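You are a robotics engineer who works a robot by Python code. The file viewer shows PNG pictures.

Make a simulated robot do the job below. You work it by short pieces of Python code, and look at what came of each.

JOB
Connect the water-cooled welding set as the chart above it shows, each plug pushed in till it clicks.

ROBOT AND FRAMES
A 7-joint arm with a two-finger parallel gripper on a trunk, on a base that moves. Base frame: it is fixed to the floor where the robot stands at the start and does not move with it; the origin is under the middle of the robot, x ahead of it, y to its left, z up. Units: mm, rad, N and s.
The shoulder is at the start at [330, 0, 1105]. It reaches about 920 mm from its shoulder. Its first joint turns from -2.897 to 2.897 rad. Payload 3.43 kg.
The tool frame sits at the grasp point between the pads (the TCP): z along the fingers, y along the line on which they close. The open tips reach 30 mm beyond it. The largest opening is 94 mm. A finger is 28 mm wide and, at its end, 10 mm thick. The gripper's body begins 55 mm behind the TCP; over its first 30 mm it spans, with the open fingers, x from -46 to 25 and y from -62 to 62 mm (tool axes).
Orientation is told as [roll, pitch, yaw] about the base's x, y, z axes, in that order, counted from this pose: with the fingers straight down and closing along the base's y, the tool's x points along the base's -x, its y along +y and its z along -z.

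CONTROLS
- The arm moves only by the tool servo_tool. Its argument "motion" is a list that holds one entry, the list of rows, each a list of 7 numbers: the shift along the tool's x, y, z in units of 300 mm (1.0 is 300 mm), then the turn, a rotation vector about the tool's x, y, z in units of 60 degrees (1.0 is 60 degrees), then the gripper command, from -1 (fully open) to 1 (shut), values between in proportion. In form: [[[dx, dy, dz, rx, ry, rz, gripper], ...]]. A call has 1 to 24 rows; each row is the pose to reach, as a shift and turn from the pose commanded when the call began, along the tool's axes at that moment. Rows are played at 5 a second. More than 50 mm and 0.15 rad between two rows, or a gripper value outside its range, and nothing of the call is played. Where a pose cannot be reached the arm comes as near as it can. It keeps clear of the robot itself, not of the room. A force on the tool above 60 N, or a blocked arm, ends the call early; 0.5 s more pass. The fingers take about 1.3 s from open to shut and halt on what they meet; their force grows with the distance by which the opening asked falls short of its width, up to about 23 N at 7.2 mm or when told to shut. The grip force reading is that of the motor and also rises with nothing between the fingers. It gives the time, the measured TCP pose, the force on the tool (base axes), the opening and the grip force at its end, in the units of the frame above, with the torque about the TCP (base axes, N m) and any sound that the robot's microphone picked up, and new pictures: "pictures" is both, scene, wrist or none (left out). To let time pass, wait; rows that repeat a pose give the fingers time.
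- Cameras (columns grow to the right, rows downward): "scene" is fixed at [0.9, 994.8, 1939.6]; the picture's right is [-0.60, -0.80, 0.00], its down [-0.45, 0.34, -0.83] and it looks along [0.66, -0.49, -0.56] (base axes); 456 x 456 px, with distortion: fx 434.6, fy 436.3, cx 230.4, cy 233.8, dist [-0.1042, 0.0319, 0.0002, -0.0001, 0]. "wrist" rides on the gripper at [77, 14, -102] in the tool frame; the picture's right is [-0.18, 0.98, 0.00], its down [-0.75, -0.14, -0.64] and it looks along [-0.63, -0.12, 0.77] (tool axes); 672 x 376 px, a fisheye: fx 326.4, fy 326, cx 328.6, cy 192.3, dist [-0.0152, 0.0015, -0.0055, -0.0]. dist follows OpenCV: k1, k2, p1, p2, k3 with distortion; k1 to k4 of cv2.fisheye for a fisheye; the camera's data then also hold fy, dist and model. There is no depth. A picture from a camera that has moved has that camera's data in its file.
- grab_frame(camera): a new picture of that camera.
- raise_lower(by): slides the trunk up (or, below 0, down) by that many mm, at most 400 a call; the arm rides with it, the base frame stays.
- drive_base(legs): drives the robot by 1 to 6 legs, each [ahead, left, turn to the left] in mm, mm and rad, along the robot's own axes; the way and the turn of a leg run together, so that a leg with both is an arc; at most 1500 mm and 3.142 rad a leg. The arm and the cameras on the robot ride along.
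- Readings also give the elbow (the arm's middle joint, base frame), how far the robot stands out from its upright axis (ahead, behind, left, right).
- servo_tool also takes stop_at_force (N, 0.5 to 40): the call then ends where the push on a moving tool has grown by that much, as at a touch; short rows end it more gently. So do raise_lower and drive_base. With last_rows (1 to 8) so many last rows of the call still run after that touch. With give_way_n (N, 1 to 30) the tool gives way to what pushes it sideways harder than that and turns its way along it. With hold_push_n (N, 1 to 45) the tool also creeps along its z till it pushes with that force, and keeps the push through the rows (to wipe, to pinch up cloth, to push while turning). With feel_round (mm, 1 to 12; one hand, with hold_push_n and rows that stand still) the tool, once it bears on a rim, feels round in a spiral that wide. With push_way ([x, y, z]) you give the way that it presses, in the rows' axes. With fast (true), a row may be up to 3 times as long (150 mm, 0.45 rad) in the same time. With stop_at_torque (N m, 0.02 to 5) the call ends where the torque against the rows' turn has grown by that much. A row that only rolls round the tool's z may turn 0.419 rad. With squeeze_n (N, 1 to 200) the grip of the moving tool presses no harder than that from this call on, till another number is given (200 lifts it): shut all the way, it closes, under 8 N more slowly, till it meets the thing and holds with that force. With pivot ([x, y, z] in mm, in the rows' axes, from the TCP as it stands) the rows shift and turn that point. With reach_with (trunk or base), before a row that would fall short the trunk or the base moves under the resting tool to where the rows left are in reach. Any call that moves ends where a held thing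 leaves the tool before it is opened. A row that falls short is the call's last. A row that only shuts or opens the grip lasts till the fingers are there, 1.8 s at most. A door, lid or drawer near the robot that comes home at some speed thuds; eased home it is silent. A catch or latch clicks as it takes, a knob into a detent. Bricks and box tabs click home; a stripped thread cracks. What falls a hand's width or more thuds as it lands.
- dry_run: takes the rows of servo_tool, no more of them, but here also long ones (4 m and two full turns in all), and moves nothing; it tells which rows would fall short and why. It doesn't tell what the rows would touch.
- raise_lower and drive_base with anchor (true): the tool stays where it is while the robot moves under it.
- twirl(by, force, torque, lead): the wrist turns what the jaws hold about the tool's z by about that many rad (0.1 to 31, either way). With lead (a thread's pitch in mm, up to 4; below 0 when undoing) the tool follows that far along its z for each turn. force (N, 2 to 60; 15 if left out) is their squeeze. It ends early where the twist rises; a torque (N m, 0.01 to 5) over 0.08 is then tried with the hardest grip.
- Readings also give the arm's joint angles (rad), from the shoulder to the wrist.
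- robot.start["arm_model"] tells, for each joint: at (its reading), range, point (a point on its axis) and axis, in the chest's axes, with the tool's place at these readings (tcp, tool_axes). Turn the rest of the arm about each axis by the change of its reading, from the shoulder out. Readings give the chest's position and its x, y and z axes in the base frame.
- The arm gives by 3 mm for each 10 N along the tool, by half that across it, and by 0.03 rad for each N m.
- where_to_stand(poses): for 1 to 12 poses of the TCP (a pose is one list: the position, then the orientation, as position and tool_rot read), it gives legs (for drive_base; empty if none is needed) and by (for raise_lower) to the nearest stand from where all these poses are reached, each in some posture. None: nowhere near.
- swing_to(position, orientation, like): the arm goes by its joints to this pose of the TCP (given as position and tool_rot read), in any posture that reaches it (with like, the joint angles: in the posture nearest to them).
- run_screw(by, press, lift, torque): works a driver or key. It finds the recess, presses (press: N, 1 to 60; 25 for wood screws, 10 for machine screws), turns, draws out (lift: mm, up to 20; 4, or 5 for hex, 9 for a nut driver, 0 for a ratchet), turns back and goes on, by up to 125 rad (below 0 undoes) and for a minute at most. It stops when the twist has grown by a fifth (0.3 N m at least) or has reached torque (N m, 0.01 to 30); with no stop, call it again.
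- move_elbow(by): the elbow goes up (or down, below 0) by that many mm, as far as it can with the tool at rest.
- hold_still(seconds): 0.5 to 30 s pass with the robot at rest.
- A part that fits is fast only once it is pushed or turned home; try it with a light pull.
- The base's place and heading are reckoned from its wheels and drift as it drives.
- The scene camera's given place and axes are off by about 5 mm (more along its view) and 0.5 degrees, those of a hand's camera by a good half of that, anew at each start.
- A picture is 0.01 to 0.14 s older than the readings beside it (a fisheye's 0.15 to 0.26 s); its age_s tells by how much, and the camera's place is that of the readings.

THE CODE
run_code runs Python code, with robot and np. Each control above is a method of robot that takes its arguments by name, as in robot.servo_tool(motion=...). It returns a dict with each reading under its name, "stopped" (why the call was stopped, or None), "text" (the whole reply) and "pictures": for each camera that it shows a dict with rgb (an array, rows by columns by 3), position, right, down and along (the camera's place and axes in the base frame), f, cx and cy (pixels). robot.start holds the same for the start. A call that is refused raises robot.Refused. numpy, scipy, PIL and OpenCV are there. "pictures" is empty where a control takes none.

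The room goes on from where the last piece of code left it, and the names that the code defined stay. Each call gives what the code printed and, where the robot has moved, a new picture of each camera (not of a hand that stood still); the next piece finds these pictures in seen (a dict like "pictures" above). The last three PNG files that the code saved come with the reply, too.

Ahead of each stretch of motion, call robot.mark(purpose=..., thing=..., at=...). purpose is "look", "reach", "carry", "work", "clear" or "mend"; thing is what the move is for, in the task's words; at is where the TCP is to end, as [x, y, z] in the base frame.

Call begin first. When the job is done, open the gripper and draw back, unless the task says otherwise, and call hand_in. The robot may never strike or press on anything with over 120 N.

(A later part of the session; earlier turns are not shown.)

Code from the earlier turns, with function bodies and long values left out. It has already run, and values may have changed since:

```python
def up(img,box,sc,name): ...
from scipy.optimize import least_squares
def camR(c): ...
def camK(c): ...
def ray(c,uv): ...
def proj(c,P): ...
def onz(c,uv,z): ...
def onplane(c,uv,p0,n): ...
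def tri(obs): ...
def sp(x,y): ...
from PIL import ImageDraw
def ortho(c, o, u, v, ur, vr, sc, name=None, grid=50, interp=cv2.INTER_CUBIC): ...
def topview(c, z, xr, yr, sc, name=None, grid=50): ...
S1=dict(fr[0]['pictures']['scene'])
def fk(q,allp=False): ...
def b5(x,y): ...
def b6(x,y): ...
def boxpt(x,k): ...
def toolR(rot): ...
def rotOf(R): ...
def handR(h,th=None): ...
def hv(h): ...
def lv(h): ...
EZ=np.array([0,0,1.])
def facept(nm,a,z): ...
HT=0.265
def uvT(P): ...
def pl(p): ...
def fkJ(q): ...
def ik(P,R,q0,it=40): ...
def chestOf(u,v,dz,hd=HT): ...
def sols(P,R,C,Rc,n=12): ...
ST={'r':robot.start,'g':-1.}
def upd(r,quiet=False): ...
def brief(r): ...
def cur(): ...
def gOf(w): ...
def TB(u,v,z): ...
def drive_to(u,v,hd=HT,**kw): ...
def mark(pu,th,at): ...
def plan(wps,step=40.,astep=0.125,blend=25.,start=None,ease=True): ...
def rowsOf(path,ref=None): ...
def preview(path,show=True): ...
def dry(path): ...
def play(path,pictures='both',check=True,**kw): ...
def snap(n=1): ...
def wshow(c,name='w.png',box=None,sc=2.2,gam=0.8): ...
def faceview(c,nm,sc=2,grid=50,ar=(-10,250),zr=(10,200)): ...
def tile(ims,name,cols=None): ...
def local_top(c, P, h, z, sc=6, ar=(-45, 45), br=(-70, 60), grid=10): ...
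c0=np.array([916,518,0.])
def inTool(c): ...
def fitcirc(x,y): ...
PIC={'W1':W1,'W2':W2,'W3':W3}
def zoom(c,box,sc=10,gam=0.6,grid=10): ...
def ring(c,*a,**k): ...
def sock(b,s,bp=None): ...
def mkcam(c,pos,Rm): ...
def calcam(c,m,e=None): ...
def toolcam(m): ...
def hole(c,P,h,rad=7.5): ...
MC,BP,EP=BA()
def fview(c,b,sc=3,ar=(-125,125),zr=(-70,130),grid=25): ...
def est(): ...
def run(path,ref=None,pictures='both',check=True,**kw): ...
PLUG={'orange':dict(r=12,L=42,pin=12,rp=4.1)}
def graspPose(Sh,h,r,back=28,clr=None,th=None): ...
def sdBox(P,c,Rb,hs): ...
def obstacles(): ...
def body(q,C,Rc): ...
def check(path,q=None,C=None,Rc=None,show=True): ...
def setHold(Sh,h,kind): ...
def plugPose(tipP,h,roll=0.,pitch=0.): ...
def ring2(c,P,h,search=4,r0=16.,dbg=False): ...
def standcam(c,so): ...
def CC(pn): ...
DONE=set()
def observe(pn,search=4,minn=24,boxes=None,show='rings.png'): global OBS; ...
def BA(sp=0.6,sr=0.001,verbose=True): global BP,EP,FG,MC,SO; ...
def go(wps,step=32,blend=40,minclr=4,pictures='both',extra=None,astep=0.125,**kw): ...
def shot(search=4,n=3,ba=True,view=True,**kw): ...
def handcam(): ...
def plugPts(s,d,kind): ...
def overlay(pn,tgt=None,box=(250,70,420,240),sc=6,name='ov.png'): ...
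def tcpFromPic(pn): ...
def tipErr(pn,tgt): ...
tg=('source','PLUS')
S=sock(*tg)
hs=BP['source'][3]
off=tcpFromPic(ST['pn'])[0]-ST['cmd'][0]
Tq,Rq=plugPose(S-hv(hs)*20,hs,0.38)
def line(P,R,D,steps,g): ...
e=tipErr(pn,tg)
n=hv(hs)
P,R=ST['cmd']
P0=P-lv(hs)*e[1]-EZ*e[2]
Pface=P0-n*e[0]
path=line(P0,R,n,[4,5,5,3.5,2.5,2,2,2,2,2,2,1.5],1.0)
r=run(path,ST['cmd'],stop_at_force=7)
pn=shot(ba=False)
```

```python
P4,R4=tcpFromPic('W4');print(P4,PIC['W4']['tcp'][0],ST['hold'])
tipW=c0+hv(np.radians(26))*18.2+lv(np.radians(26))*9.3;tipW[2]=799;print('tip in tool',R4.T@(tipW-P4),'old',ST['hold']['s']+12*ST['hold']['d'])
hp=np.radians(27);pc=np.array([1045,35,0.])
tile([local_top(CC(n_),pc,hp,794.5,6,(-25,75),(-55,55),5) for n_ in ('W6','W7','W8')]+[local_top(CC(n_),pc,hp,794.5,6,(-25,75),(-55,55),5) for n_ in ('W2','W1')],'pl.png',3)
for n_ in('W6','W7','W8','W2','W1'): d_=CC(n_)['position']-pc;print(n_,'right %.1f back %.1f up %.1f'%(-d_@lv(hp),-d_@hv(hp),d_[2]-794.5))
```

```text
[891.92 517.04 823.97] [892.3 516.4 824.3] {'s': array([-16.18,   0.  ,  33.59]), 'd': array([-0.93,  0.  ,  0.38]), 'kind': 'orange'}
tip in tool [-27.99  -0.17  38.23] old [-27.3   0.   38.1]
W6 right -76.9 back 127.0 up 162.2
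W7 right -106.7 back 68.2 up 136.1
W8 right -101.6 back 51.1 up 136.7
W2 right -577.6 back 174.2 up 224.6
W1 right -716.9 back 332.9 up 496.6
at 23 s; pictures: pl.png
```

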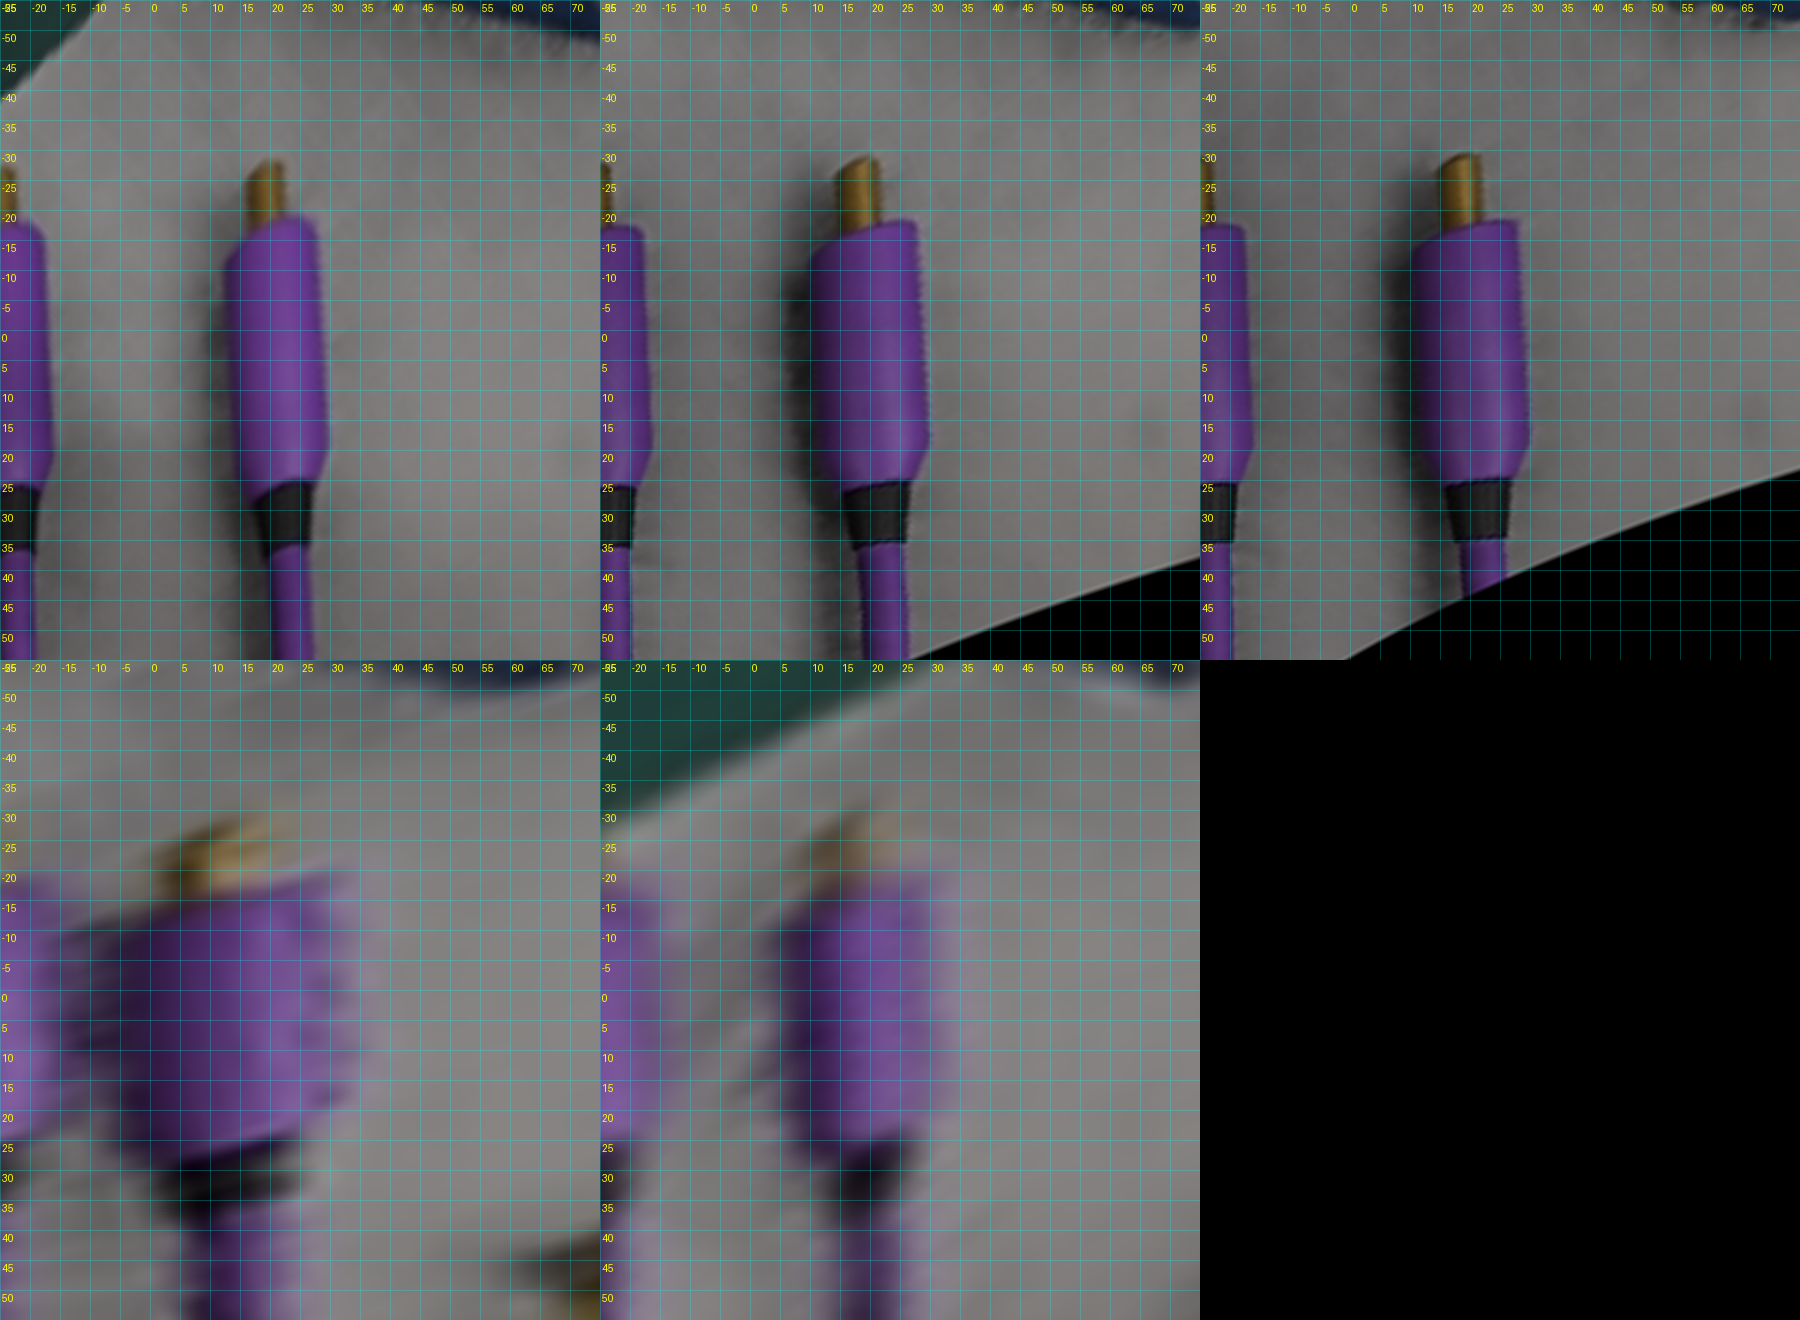

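```python
H0=dict(ST['hold']);PLUG['orange'].update(r=12.4)
P8,R8=tcpFromPic('W8');n=hv(BP['source'][3]);S=sock(*tg)
d=H0['d'];upT=np.cross(d,[0,1.,0]);print(upT,R8@upT)
ims=[]
for du in(-3,-4,-5):
    s=H0['s']+upT*du;tip=P8+R8@(s+12*d);s=s+d*((S-tip)@n)
    ST['hold']=dict(H0,s=s);print(du,s,(s-H0['s'])@d);tipErr('W8',tg);ims.append(overlay('W8',tg,(280,80,380,215),6,None))
tile(ims,'ov.png')
```

```text
[-0.38  0.   -0.93] [ 0.09 -0.36  0.93]
-3 [-19.76   0.    38.28] 5.081482611923403
tip (along,left,up) [-0.    0.09 -3.45] axis err yaw -0.28 pitch -0.57 deg
-4 [-19.39   0.    39.21] 5.08892568795274
tip (along,left,up) [-0.    0.46 -4.38] axis err yaw -0.28 pitch -0.57 deg
-5 [-19.02   0.    40.14] 5.096368763982288
tip (along,left,up) [-0.    0.83 -5.31] axis err yaw -0.28 pitch -0.57 deg
at 23 s; pictures: ov.png
```

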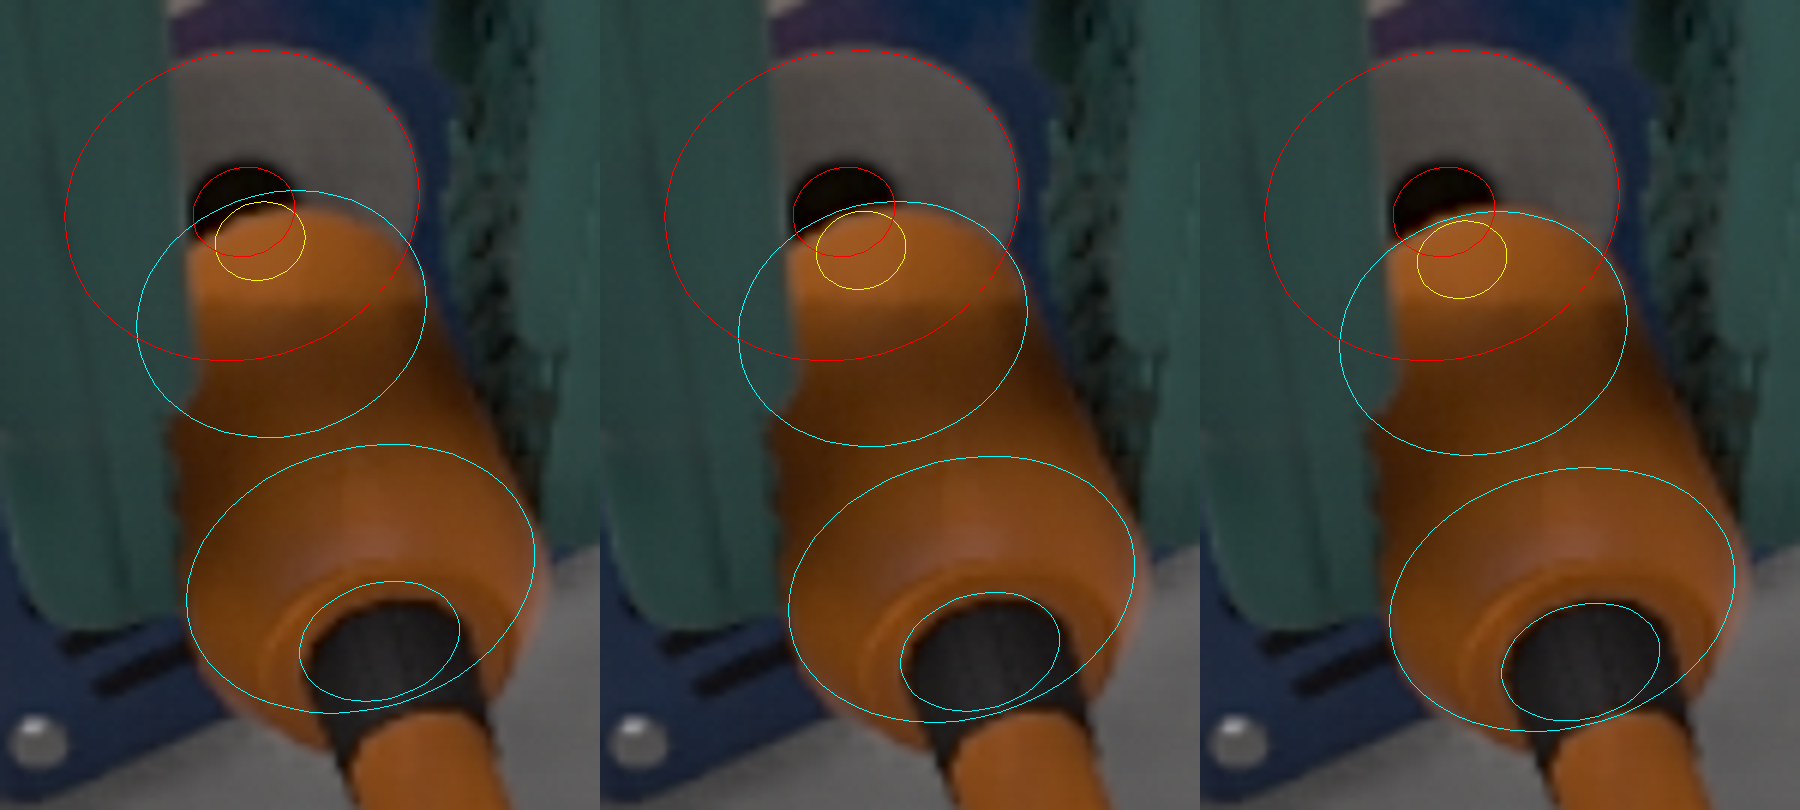

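```python
ZT=784.7
mark('mend','orange plug into SOURCE: PLUS',P8+EZ*3.5)
ref=est();P,R=ref
path=[(P-n*2.5+EZ*1,R,1.),(P-n*2.5+EZ*3.7-lv(hs)*0.2,R,1.)]
r=run(path,ref,pictures=None,check=False)
mark('work','orange plug into SOURCE: PLUS',P8+EZ*3.5+n*12)
pw=[float(a) for a in R.T@n]
r=upd(robot.servo_tool(motion=[[[0,0,0,0,0,0,1.]]*10],hold_push_n=16,feel_round=4,push_way=pw,pictures='both'));ST['cmd']=None
print(r['text'])
pn=shot(ba=False);observe(pn,3,minn=18,show=None);BA(verbose=False);ST['hold']=H0;overlay(pn,tg);tipErr(pn,tg)
```

```text
t=24.2 pos=[1051.0, 131.8, 868.4] rot=[0.408, -0.353, 0.082] F=[0.2, -0.1, -1.7] T=[0.04, -0.02, -0.03] w=23.5 gf=23.1 stop=None
   q=[-0.489, 0.585, 1.082, 1.491, -0.002, -1.614, -0.443] elbow=[689.5, 196.3, 1044.4] chest=[510.1, 70.6, 1345.3] {"joints allow a turn about the tool's z of": [4.363, -2.967]}
t=29.4 pos=[1070.5, 139.2, 869.8] rot=[0.401, -0.278, 0.116] F=[-3.2, 0.5, 2.1] T=[0.02, -0.02, -0.02] w=23.5 gf=22.9 stop=stopped in row 10: it sank and bears again, or is held from two sides; the commanded pose is now the measured one
   q=[-0.375, 0.661, 0.991, 1.335, -0.068, -1.634, -0.438] elbow=[721.8, 194.6, 1063.5] chest=[510.2, 70.7, 1345.4] {'mean force': [-6.7, -1.73, 0.25], "joints allow a turn about the tool's z of": [4.014, -2.967], 'the tool went since the first touch': [11.9, 2.8, -0.4], 'heard': 'snap', 'stopped in row 10': 'it sank and bears again, or is held from two sides; the commanded pose is now the measured one'}
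time_s: 29.4
position: [1070.5, 139.2, 869.8]
tool_rot: [0.401, -0.278, 0.116]
contact_force: [-3.2, 0.5, 2.1]
mean force: [-6.7, -1.73, 0.25]
ft_torque: [0.02, -0.02, -0.02]
grip_width: 23.5
finger_force: 22.9
joint angles: [-0.375, 0.661, 0.991, 1.335, -0.068, -1.634, -0.438]
elbow: [721.8, 194.6, 1063.5]
joints allow a turn about the tool's z of: [4.014, -2.967]
the tool went since the first touch: [11.9, 2.8, -0.4]
trunk travel left (down, up): [-541.0, 69.0]
robot x, y, heading: [190.7, -18.3, 0.278]
stands out: [914.0, 450.0, 290.0, 300.0]
chest position: [510.2, 70.7, 1345.4]
chest axes: [[0.9626, 0.2708, -0.0001], [-0.2708, 0.9626, 0.0], [0.0001, 0.0001, 1.0]]
heard: snap
stopped in row 10: it sank and bears again, or is held from two sides; the commanded pose is now the measured one
W9
   source MINUS off [ 0.8 -1.1] r 15.93 n 47 rms 0.09
   panel EARTH off [ 0.5 -1. ] r 15.94 n 70 rms 0.10
   panel ARGON off [-0.1 -1. ] r 15.77 n 43 rms 0.17
tip (along,left,up) [10.54 -0.75  0.32] axis err yaw 1.65 pitch -4.72 deg
at 29 s; pictures: scene, wrist, w.png, ov.png
```

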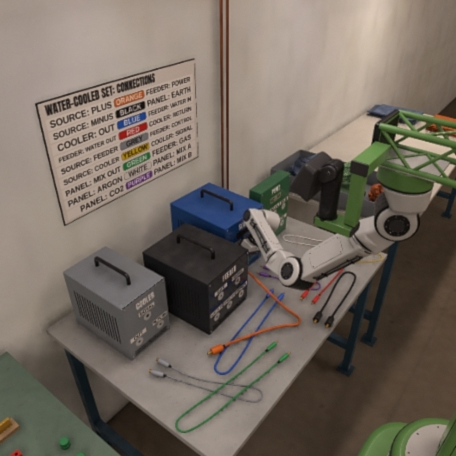

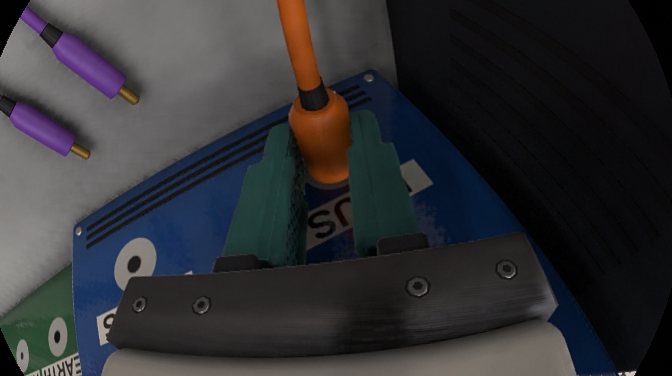

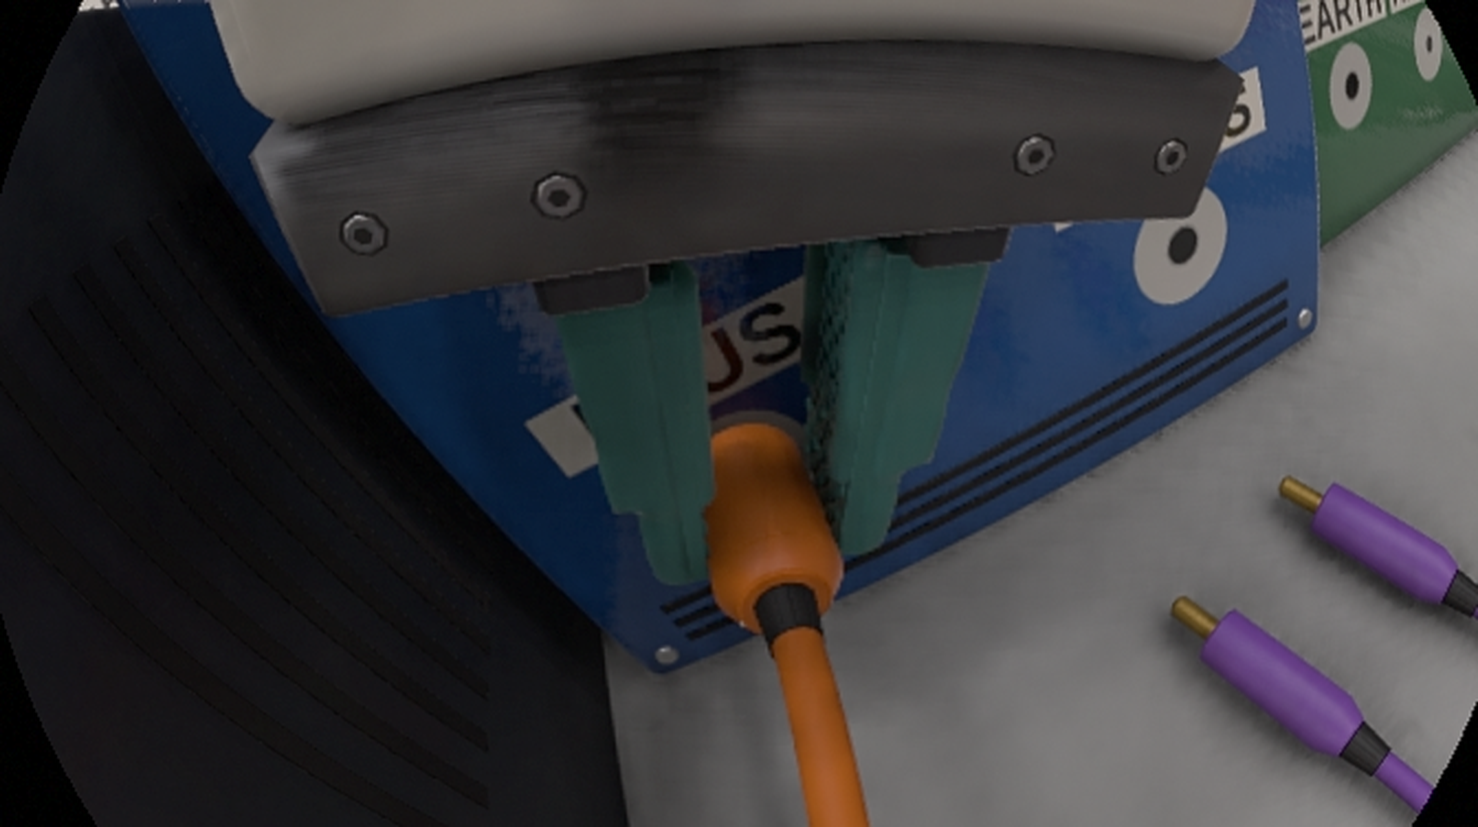

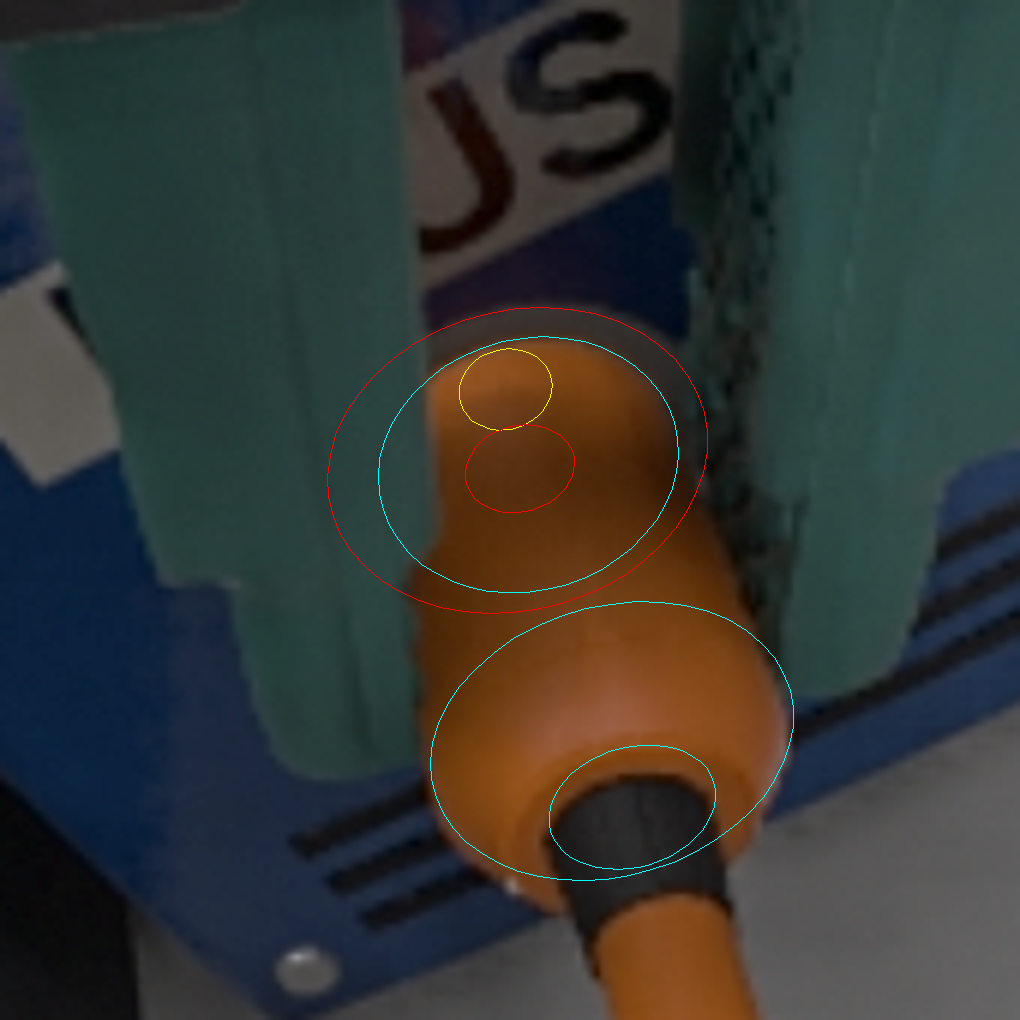

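```python
def tug(n,dist=3.,f=7):
    ref=ST.get('cmd') or est();P,R=ref
    r=run(line(P,R,-n,[dist/3]*3,1.),ref,pictures=None,check=False,stop_at_force=f)
    print('pull: force along socket %.1f N, moved %.1f'%(np.array(r['contact_force'])@n,(np.array(r['position'])-P)@n),r.get('heard'));return r
mark('work','light pull on orange plug',est()[0]-n*1.5)
r=tug(n,2.7)
```

```text
t=30.2 pos=[1070.3, 139.1, 869.6] rot=[0.402, -0.281, 0.118] F=[4.1, 1.8, 0.1] T=[0.03, -0.15, -0.09] w=23.5 gf=23.1 stop=None
   q=[-0.379, 0.658, 0.995, 1.342, -0.063, -1.632, -0.442] elbow=[723.7, 191.2, 1062.7] chest=[510.4, 70.8, 1345.3] {"joints allow a turn about the tool's z of": [4.014, -2.967]}
pull: force along socket 4.4 N, moved -0.1 None
at 30 s; pictures: scene, wrist
```

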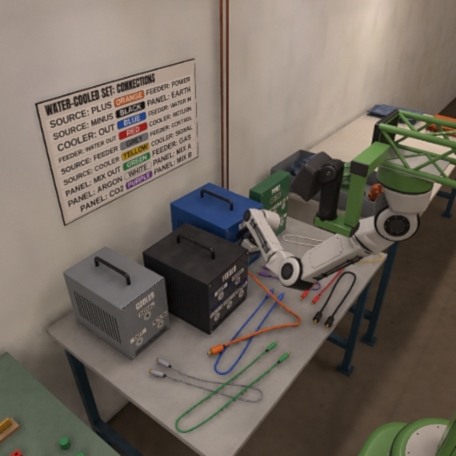

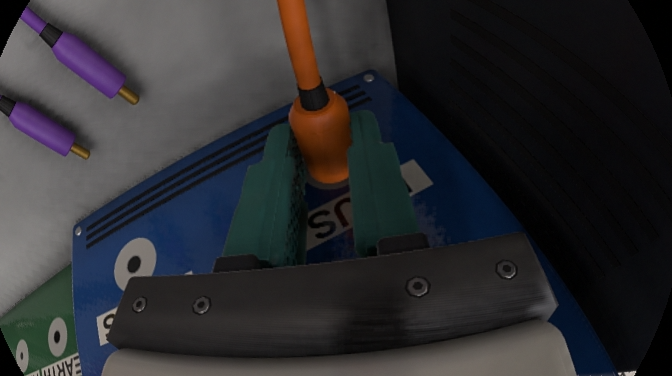

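```python
DONE.add(tg)
SOBS={('cooler','OUT'):b5(447,908),('cooler','RETURN'):b5(552,820),('cooler','SIGNAL'):b5(488,778),('feeder','WATER IN'):b6(581,943),('feeder','WATER OUT'):b6(657,873),('feeder','POWER'):b6(727,802),('feeder','GAS'):b6(603,816),('feeder','CONTROL'):b6(706,724),
('source','FEEDER'):b6(802,462),('source','MINUS'):b6(799,555),('panel','MIX A'):b6(928,316),('panel','MIX B'):b6(981,273),('panel','ARGON'):b6(921,417),('panel','CO2'):b6(973,376)}
def scenecal():
    def f(m): return np.r_[((proj(calcam(S1,m),np.array([sock(*k) for k in SOBS]))-np.array(list(SOBS.values())))/0.3).ravel(),m[:3]/[6,6,10],m[3:]/0.009]
    s=least_squares(f,np.zeros(6),x_scale=[1,1,1,.001,.001,.001]);ST['ms']=s.x;return s
s=scenecal();print(s.x[:3],np.degrees(s.x[3:]),np.abs(s.fun[:-6]).max()*0.3)
def scene(n=6):
    cs=[robot.grab_frame(camera='scene')['pictures']['scene'] for i in range(n)]
    c=dict(cs[-1]);c['rgb']=np.mean([a['rgb'].astype(float) for a in cs],0).round().astype(np.uint8);scenecal();return calcam(c,ST['ms'])
def tmap(c,name='top.png',ur=(600,1160),vr=(-680,540),sc=1.3,z=None,grid=50):
    # bench frame: labels along the top are -v, down the side -u
    return ortho(c,[0,0,ZT+8 if z is None else z],-lv(HT),-hv(HT),(-vr[1],-vr[0]),(-ur[1],-ur[0]),sc,name,grid)
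SC=scene();tmap(SC)
```

```text
[-0.3  -2.88  0.84] [-0.13  0.1  -0.1 ] 0.6517511620373854
at 30 s; pictures: top.png
```

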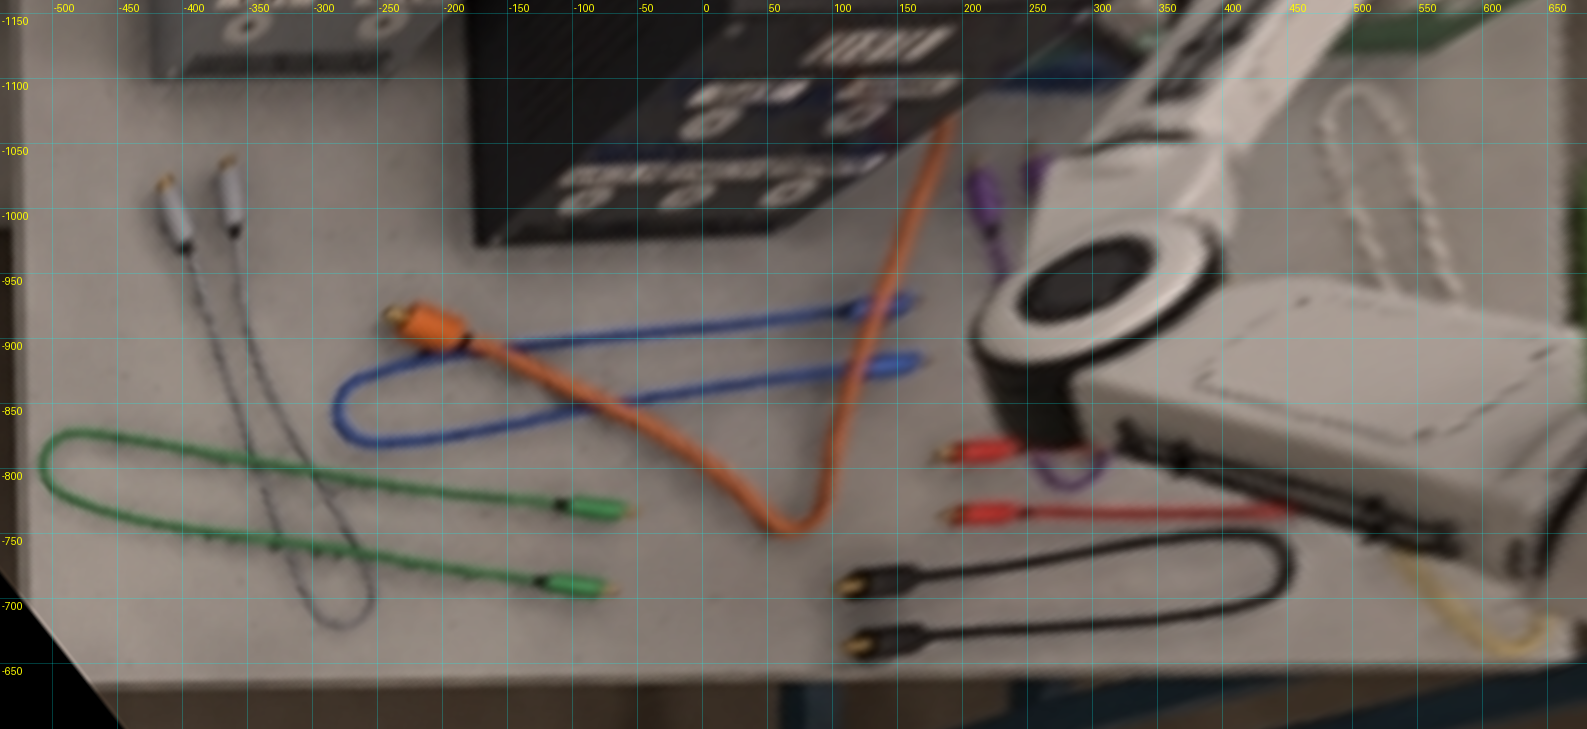

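```python
def release(w,up=42,back=18):
    ref=ST.get('cmd') or est();P,R=ref;g=gOf(w);ST['g']=g;H=ST['hold'];d=R@H['d'];u=R@np.cross(H['d'],[0,1.,0])
    return ref,[(P,R,g)],(P+u*up-d*back,R,None)
def travel(pre,wps,ref,step=38,blend=35,minclr=2,astep=0.135,doit=True,**kw):
    path=pre+plan(wps,step=step,astep=astep,blend=blend,start=(pre[-1][0],pre[-1][1]) if pre else ref)
    q,cl,mg=check(path)
    if not doit: print(dry(path));return path
    if cl<minclr: raise RuntimeError('clearance %.0f'%cl)
    return run(path,ref,**kw)
h=HT+np.radians(72);Sh=TB(916,229,ZT+12.4)
T,R=graspPose(Sh,h,12.4,29);Tpre=T+EZ*55-hv(h)*12
ref,pre,w1=release(44)
wps=[w1,(TB(900,-130,945),handR(HT+0.15),None),(TB(870,40,940),handR(HT+0.7),None),(Tpre,R,None)]
path=travel(pre,wps,ref,doit=False)
```

```text
rows 17 end q [-1.51  0.34  1.13  1.81 -0.01 -1.7  -0.89] margin 0.15 (j6 row 5) elbow [ 514.  213. 1001.] 
   {'fore': '27 source @0', 'wrist': '25 source @0', 'hand': '16 source @0', 'rail': '3 source @0', 'cam': '58 feeder @0'}
every row is in reach
at 30 s; pictures: scene, wrist
```

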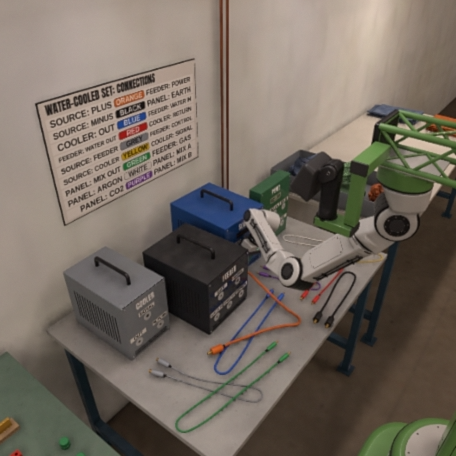

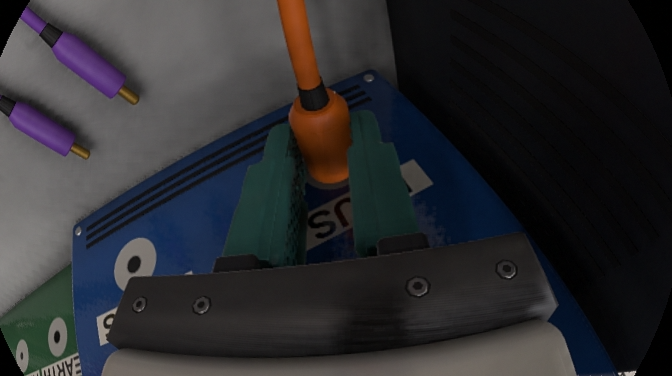

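```python
def leave(w,wps,thing,at,thing0,up=42,back=20,**kw):
    ref,pre,w1=release(w,up,back)
    path=pre+plan([w1]+wps,step=kw.pop('step',38),astep=0.135,blend=kw.pop('blend',30),start=(pre[-1][0],pre[-1][1]))
    q,cl,mg=check(path)
    if cl<kw.pop('minclr',1): raise RuntimeError('clearance %.0f'%cl)
    t=dry(path)
    if 'every row is in reach' not in t: print(t);raise RuntimeError('reach')
    mark('clear',thing0,path[2][0])
    r=run(path[:3],ref,pictures=None,check=False)
    if r['stopped']: return r
    mark('reach',thing,at)
    return run(path[3:],ST['cmd'],check=False,**kw)
r=leave(44,wps[1:],'orange lead, second plug',T,'orange plug in SOURCE: PLUS')
pn=shot(3)
tile([local_top(CC(pn),Sh,h,ZT+12.4,8,(-50,50),(-35,75),5)],'pl.png')
d_=CC(pn)['position']-Sh;print('right %.1f back %.1f up %.1f'%(-d_@lv(h),-d_@hv(h),d_[2]))
```

```text
rows 17 end q [-1.51  0.34  1.13  1.81 -0.01 -1.7  -0.89] margin 0.15 (j6 row 5) elbow [ 514.  213. 1001.] 
   {'fore': '27 source @0', 'wrist': '25 source @0', 'hand': '16 source @0', 'rail': '3 source @0', 'cam': '58 feeder @0'}
t=32.1 pos=[1045.5, 118.6, 909.8] rot=[0.371, -0.289, 0.136] F=[-0.3, -0.1, 0.1] T=[-0.01, 0.0, 0.01] w=43.6 gf=0.0 stop=None
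   q=[-0.435, 0.621, 1.012, 1.555, -0.07, -1.787, -0.452] elbow=[705.5, 198.5, 1054.4] chest=[510.2, 70.7, 1345.3] {"joints allow a turn about the tool's z of": [4.189, -2.967]}
t=35.6 pos=[822.9, 418.7, 874.9] rot=[-0.001, -0.386, 1.525] F=[0.4, -0.2, 0.0] T=[0.05, -0.02, 0.0] w=43.6 gf=0.0 stop=None
   q=[-1.283, 0.206, 0.789, 1.831, 0.12, -1.693, -0.733] elbow=[536.9, 171.4, 985.4] chest=[510.1, 70.7, 1345.6] {"joints allow a turn about the tool's z of": [4.887, -2.269]}
   cooler RETURN off [-0.9  0.5] r 15.88 n 46 rms 0.13
   feeder WATER IN off [-1.   0.2] r 15.96 n 72 rms 0.03
cost 24.8 mount [ 1.03 -0.47  4.36] [0.03 0.2  0.15] sd [0.24 1.   0.88] finger [ 12.41 -14.32  28.11   1.01  -0.99] last stand [ 0.52 -0.1  -0.11]
   cooler [978.78 604.35 842.2    0.29  50.    -0.    80.  ] 16.67 deg sd [0.83 0.79 1.18] 0.21
   feeder [928.47 307.32 842.33   0.3   74.81  50.    79.6 ] 17.47 deg sd [0.63 0.6  1.14] 0.12
   source [1107.32   97.22  842.23    0.24   60.22   60.37   79.51] 13.50 deg sd [0.95 0.59 1.18] 0.32
   panel [1202.36 -145.37  842.02    0.28   75.13   74.47   89.59] 15.98 deg sd [1.43 1.2  1.26] 0.18
   [] {'W9': [0.0, 0.44, 0.66, -0.01, -0.02, -0.02], 'W10': [0.03, -0.22, -0.28, -0.02, 0.01, 0.0]}
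W10
right -14.2 back 148.6 up 141.7
at 36 s; pictures: scene, wrist, w.png, rings.png, pl.png
```

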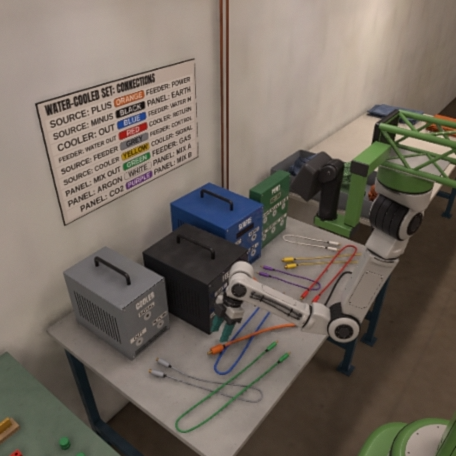

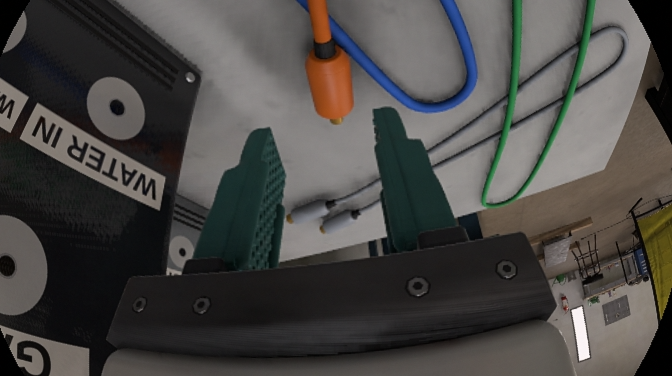

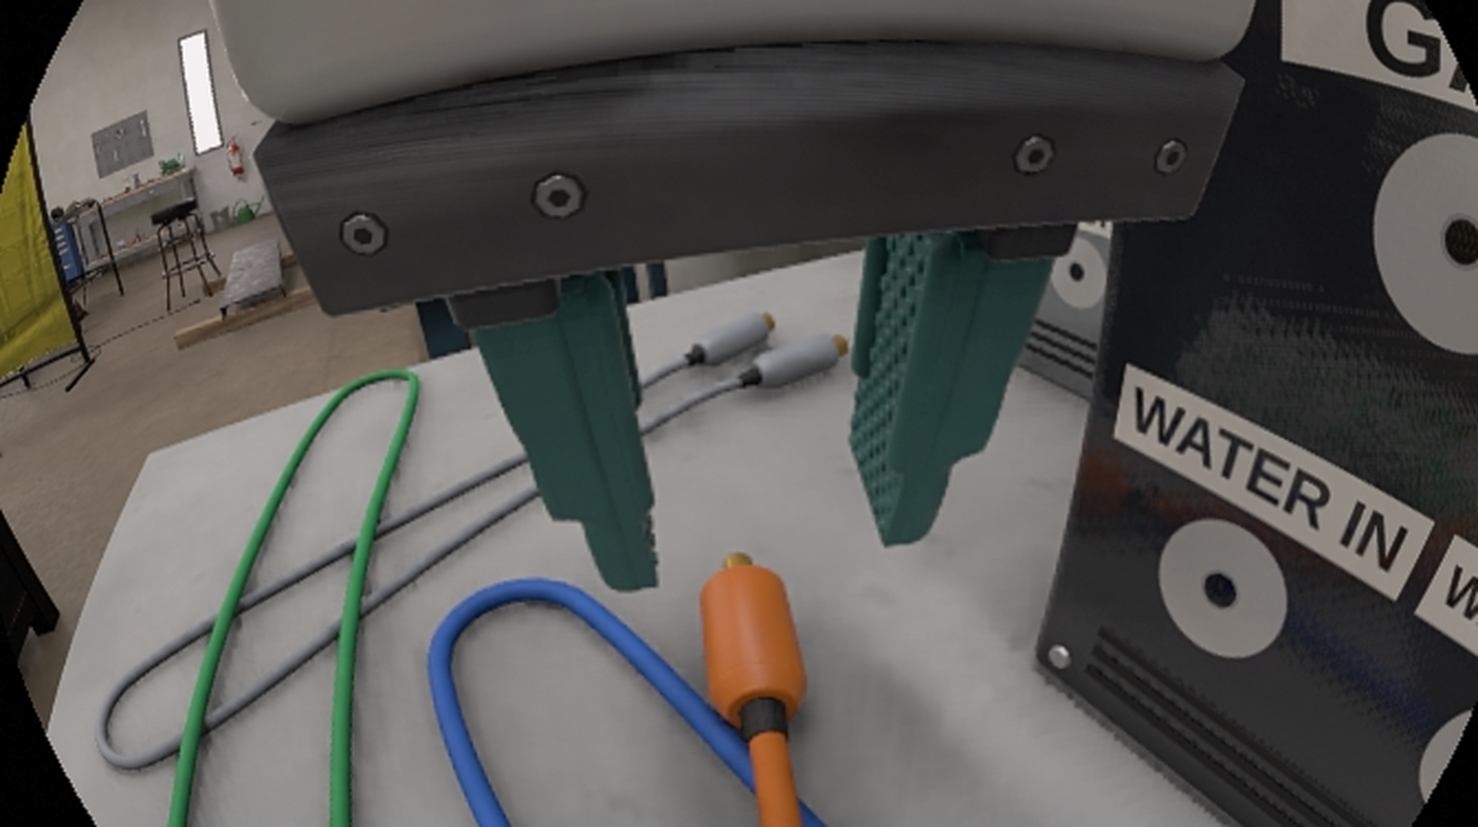

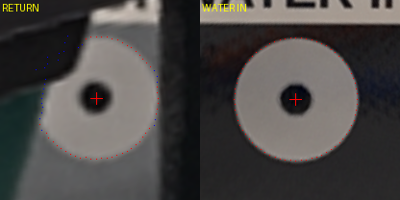

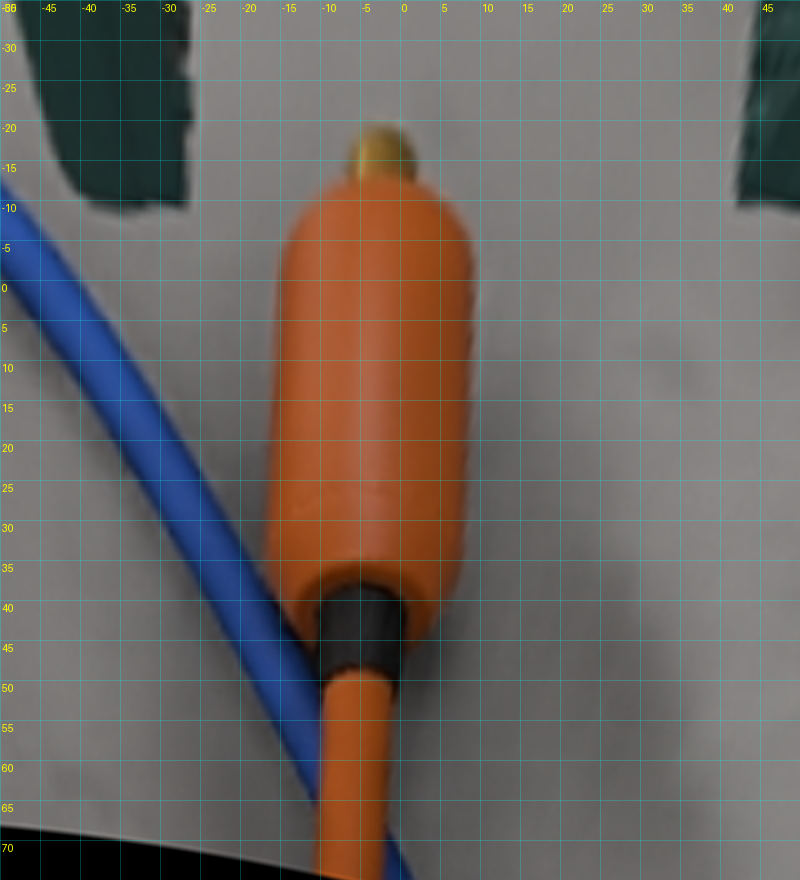

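```python
PLUG['orange'].update(r=12.1,pin=14.7,L=42)
Sh=Sh+lv(h)*2.9-hv(h)*0.3;h=h-np.radians(3)
off=tcpFromPic(pn)[0]-ST['cmd'][0];print('true-cmd',off)
T,R=graspPose(Sh,h,12,29,clr=1.8);T=T-off
mark('reach','orange lead, second plug',T)
ref=ST['cmd']
path=plan([(T+hv(h)*20+EZ*26,R,31),(T+hv(h)*20+EZ*2,R,31),(T+hv(h)*14,R,31),(T,R,31)],step=16,blend=6,start=ref);path+=[(T,R,31 and gOf(31)),(T,R,1.0)]
path=path[:-2]+path[-1:]
check(path);r=run(path,ref)
pn=shot(3)
ST['Sh']=(Sh,h)
tile([local_top(CC(p_),Sh,h,ZT+12.4,8,(-40,40),(-30,65),5) for p_ in('W10',pn)],'pl.png')
for p_ in('W10',pn):d_=CC(p_)['position']-Sh;print('right %.1f back %.1f up %.1f'%(-d_@lv(h),-d_@hv(h),d_[2]))
```

```text
true-cmd [ 0.24 -1.65 -1.55]
rows 8 end q [-1.32  0.18  0.78  1.68  0.11 -1.51 -0.66] margin 0.33 (j6 row 0) elbow [534. 163. 985.] 
   {'wrist': '40 feeder @4', 'hand': '33 feeder @3', 'rail': '14 feeder @0'}
t=38.1 pos=[818.8, 433.0, 820.6] rot=[0.004, -0.383, 1.467] F=[0.7, -0.1, -0.9] T=[0.02, 0.02, 0.0] w=23.9 gf=22.8 stop=None
   q=[-1.299, 0.176, 0.763, 1.681, 0.117, -1.508, -0.661] elbow=[532.5, 162.4, 986.3] chest=[510.1, 70.7, 1345.6] {"joints allow a turn about the tool's z of": [5.061, -2.443]}
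   feeder WATER IN off [-1.2 -0.6] r 15.95 n 72 rms 0.03
cost 26.1 mount [ 0.98 -0.61  3.99] [0.03 0.2  0.15] sd [0.24 0.99 0.85] finger [ 12.72 -14.05  28.01   1.04  -0.97] last stand [ 0.46  0.06 -0.11]
   cooler [978.43 604.41 842.17   0.29  50.01   0.    80.  ] 16.67 deg sd [0.81 0.79 1.18] 0.21
   feeder [928.11 307.3  842.29   0.3   74.82  50.01  79.62] 17.47 deg sd [0.59 0.6  1.14] 0.12
   source [1107.     97.12  842.21    0.24   60.24   60.39   79.53] 13.51 deg sd [0.93 0.59 1.18] 0.32
   panel [1202.03 -145.53  842.      0.28   75.13   74.49   89.61] 15.97 deg sd [1.41 1.19 1.26] 0.18
   [] {'W10': [-0.29, 0.14, -0.35, -0.01, 0.01, 0.01], 'W11': [0.38, -0.57, 0.37, -0.0, -0.01, -0.01]}
W11
right -3.9 back 148.8 up 141.7
right -15.0 back 133.7 up 87.0
at 38 s; pictures: scene, wrist, w.png, rings.png, pl.png
```

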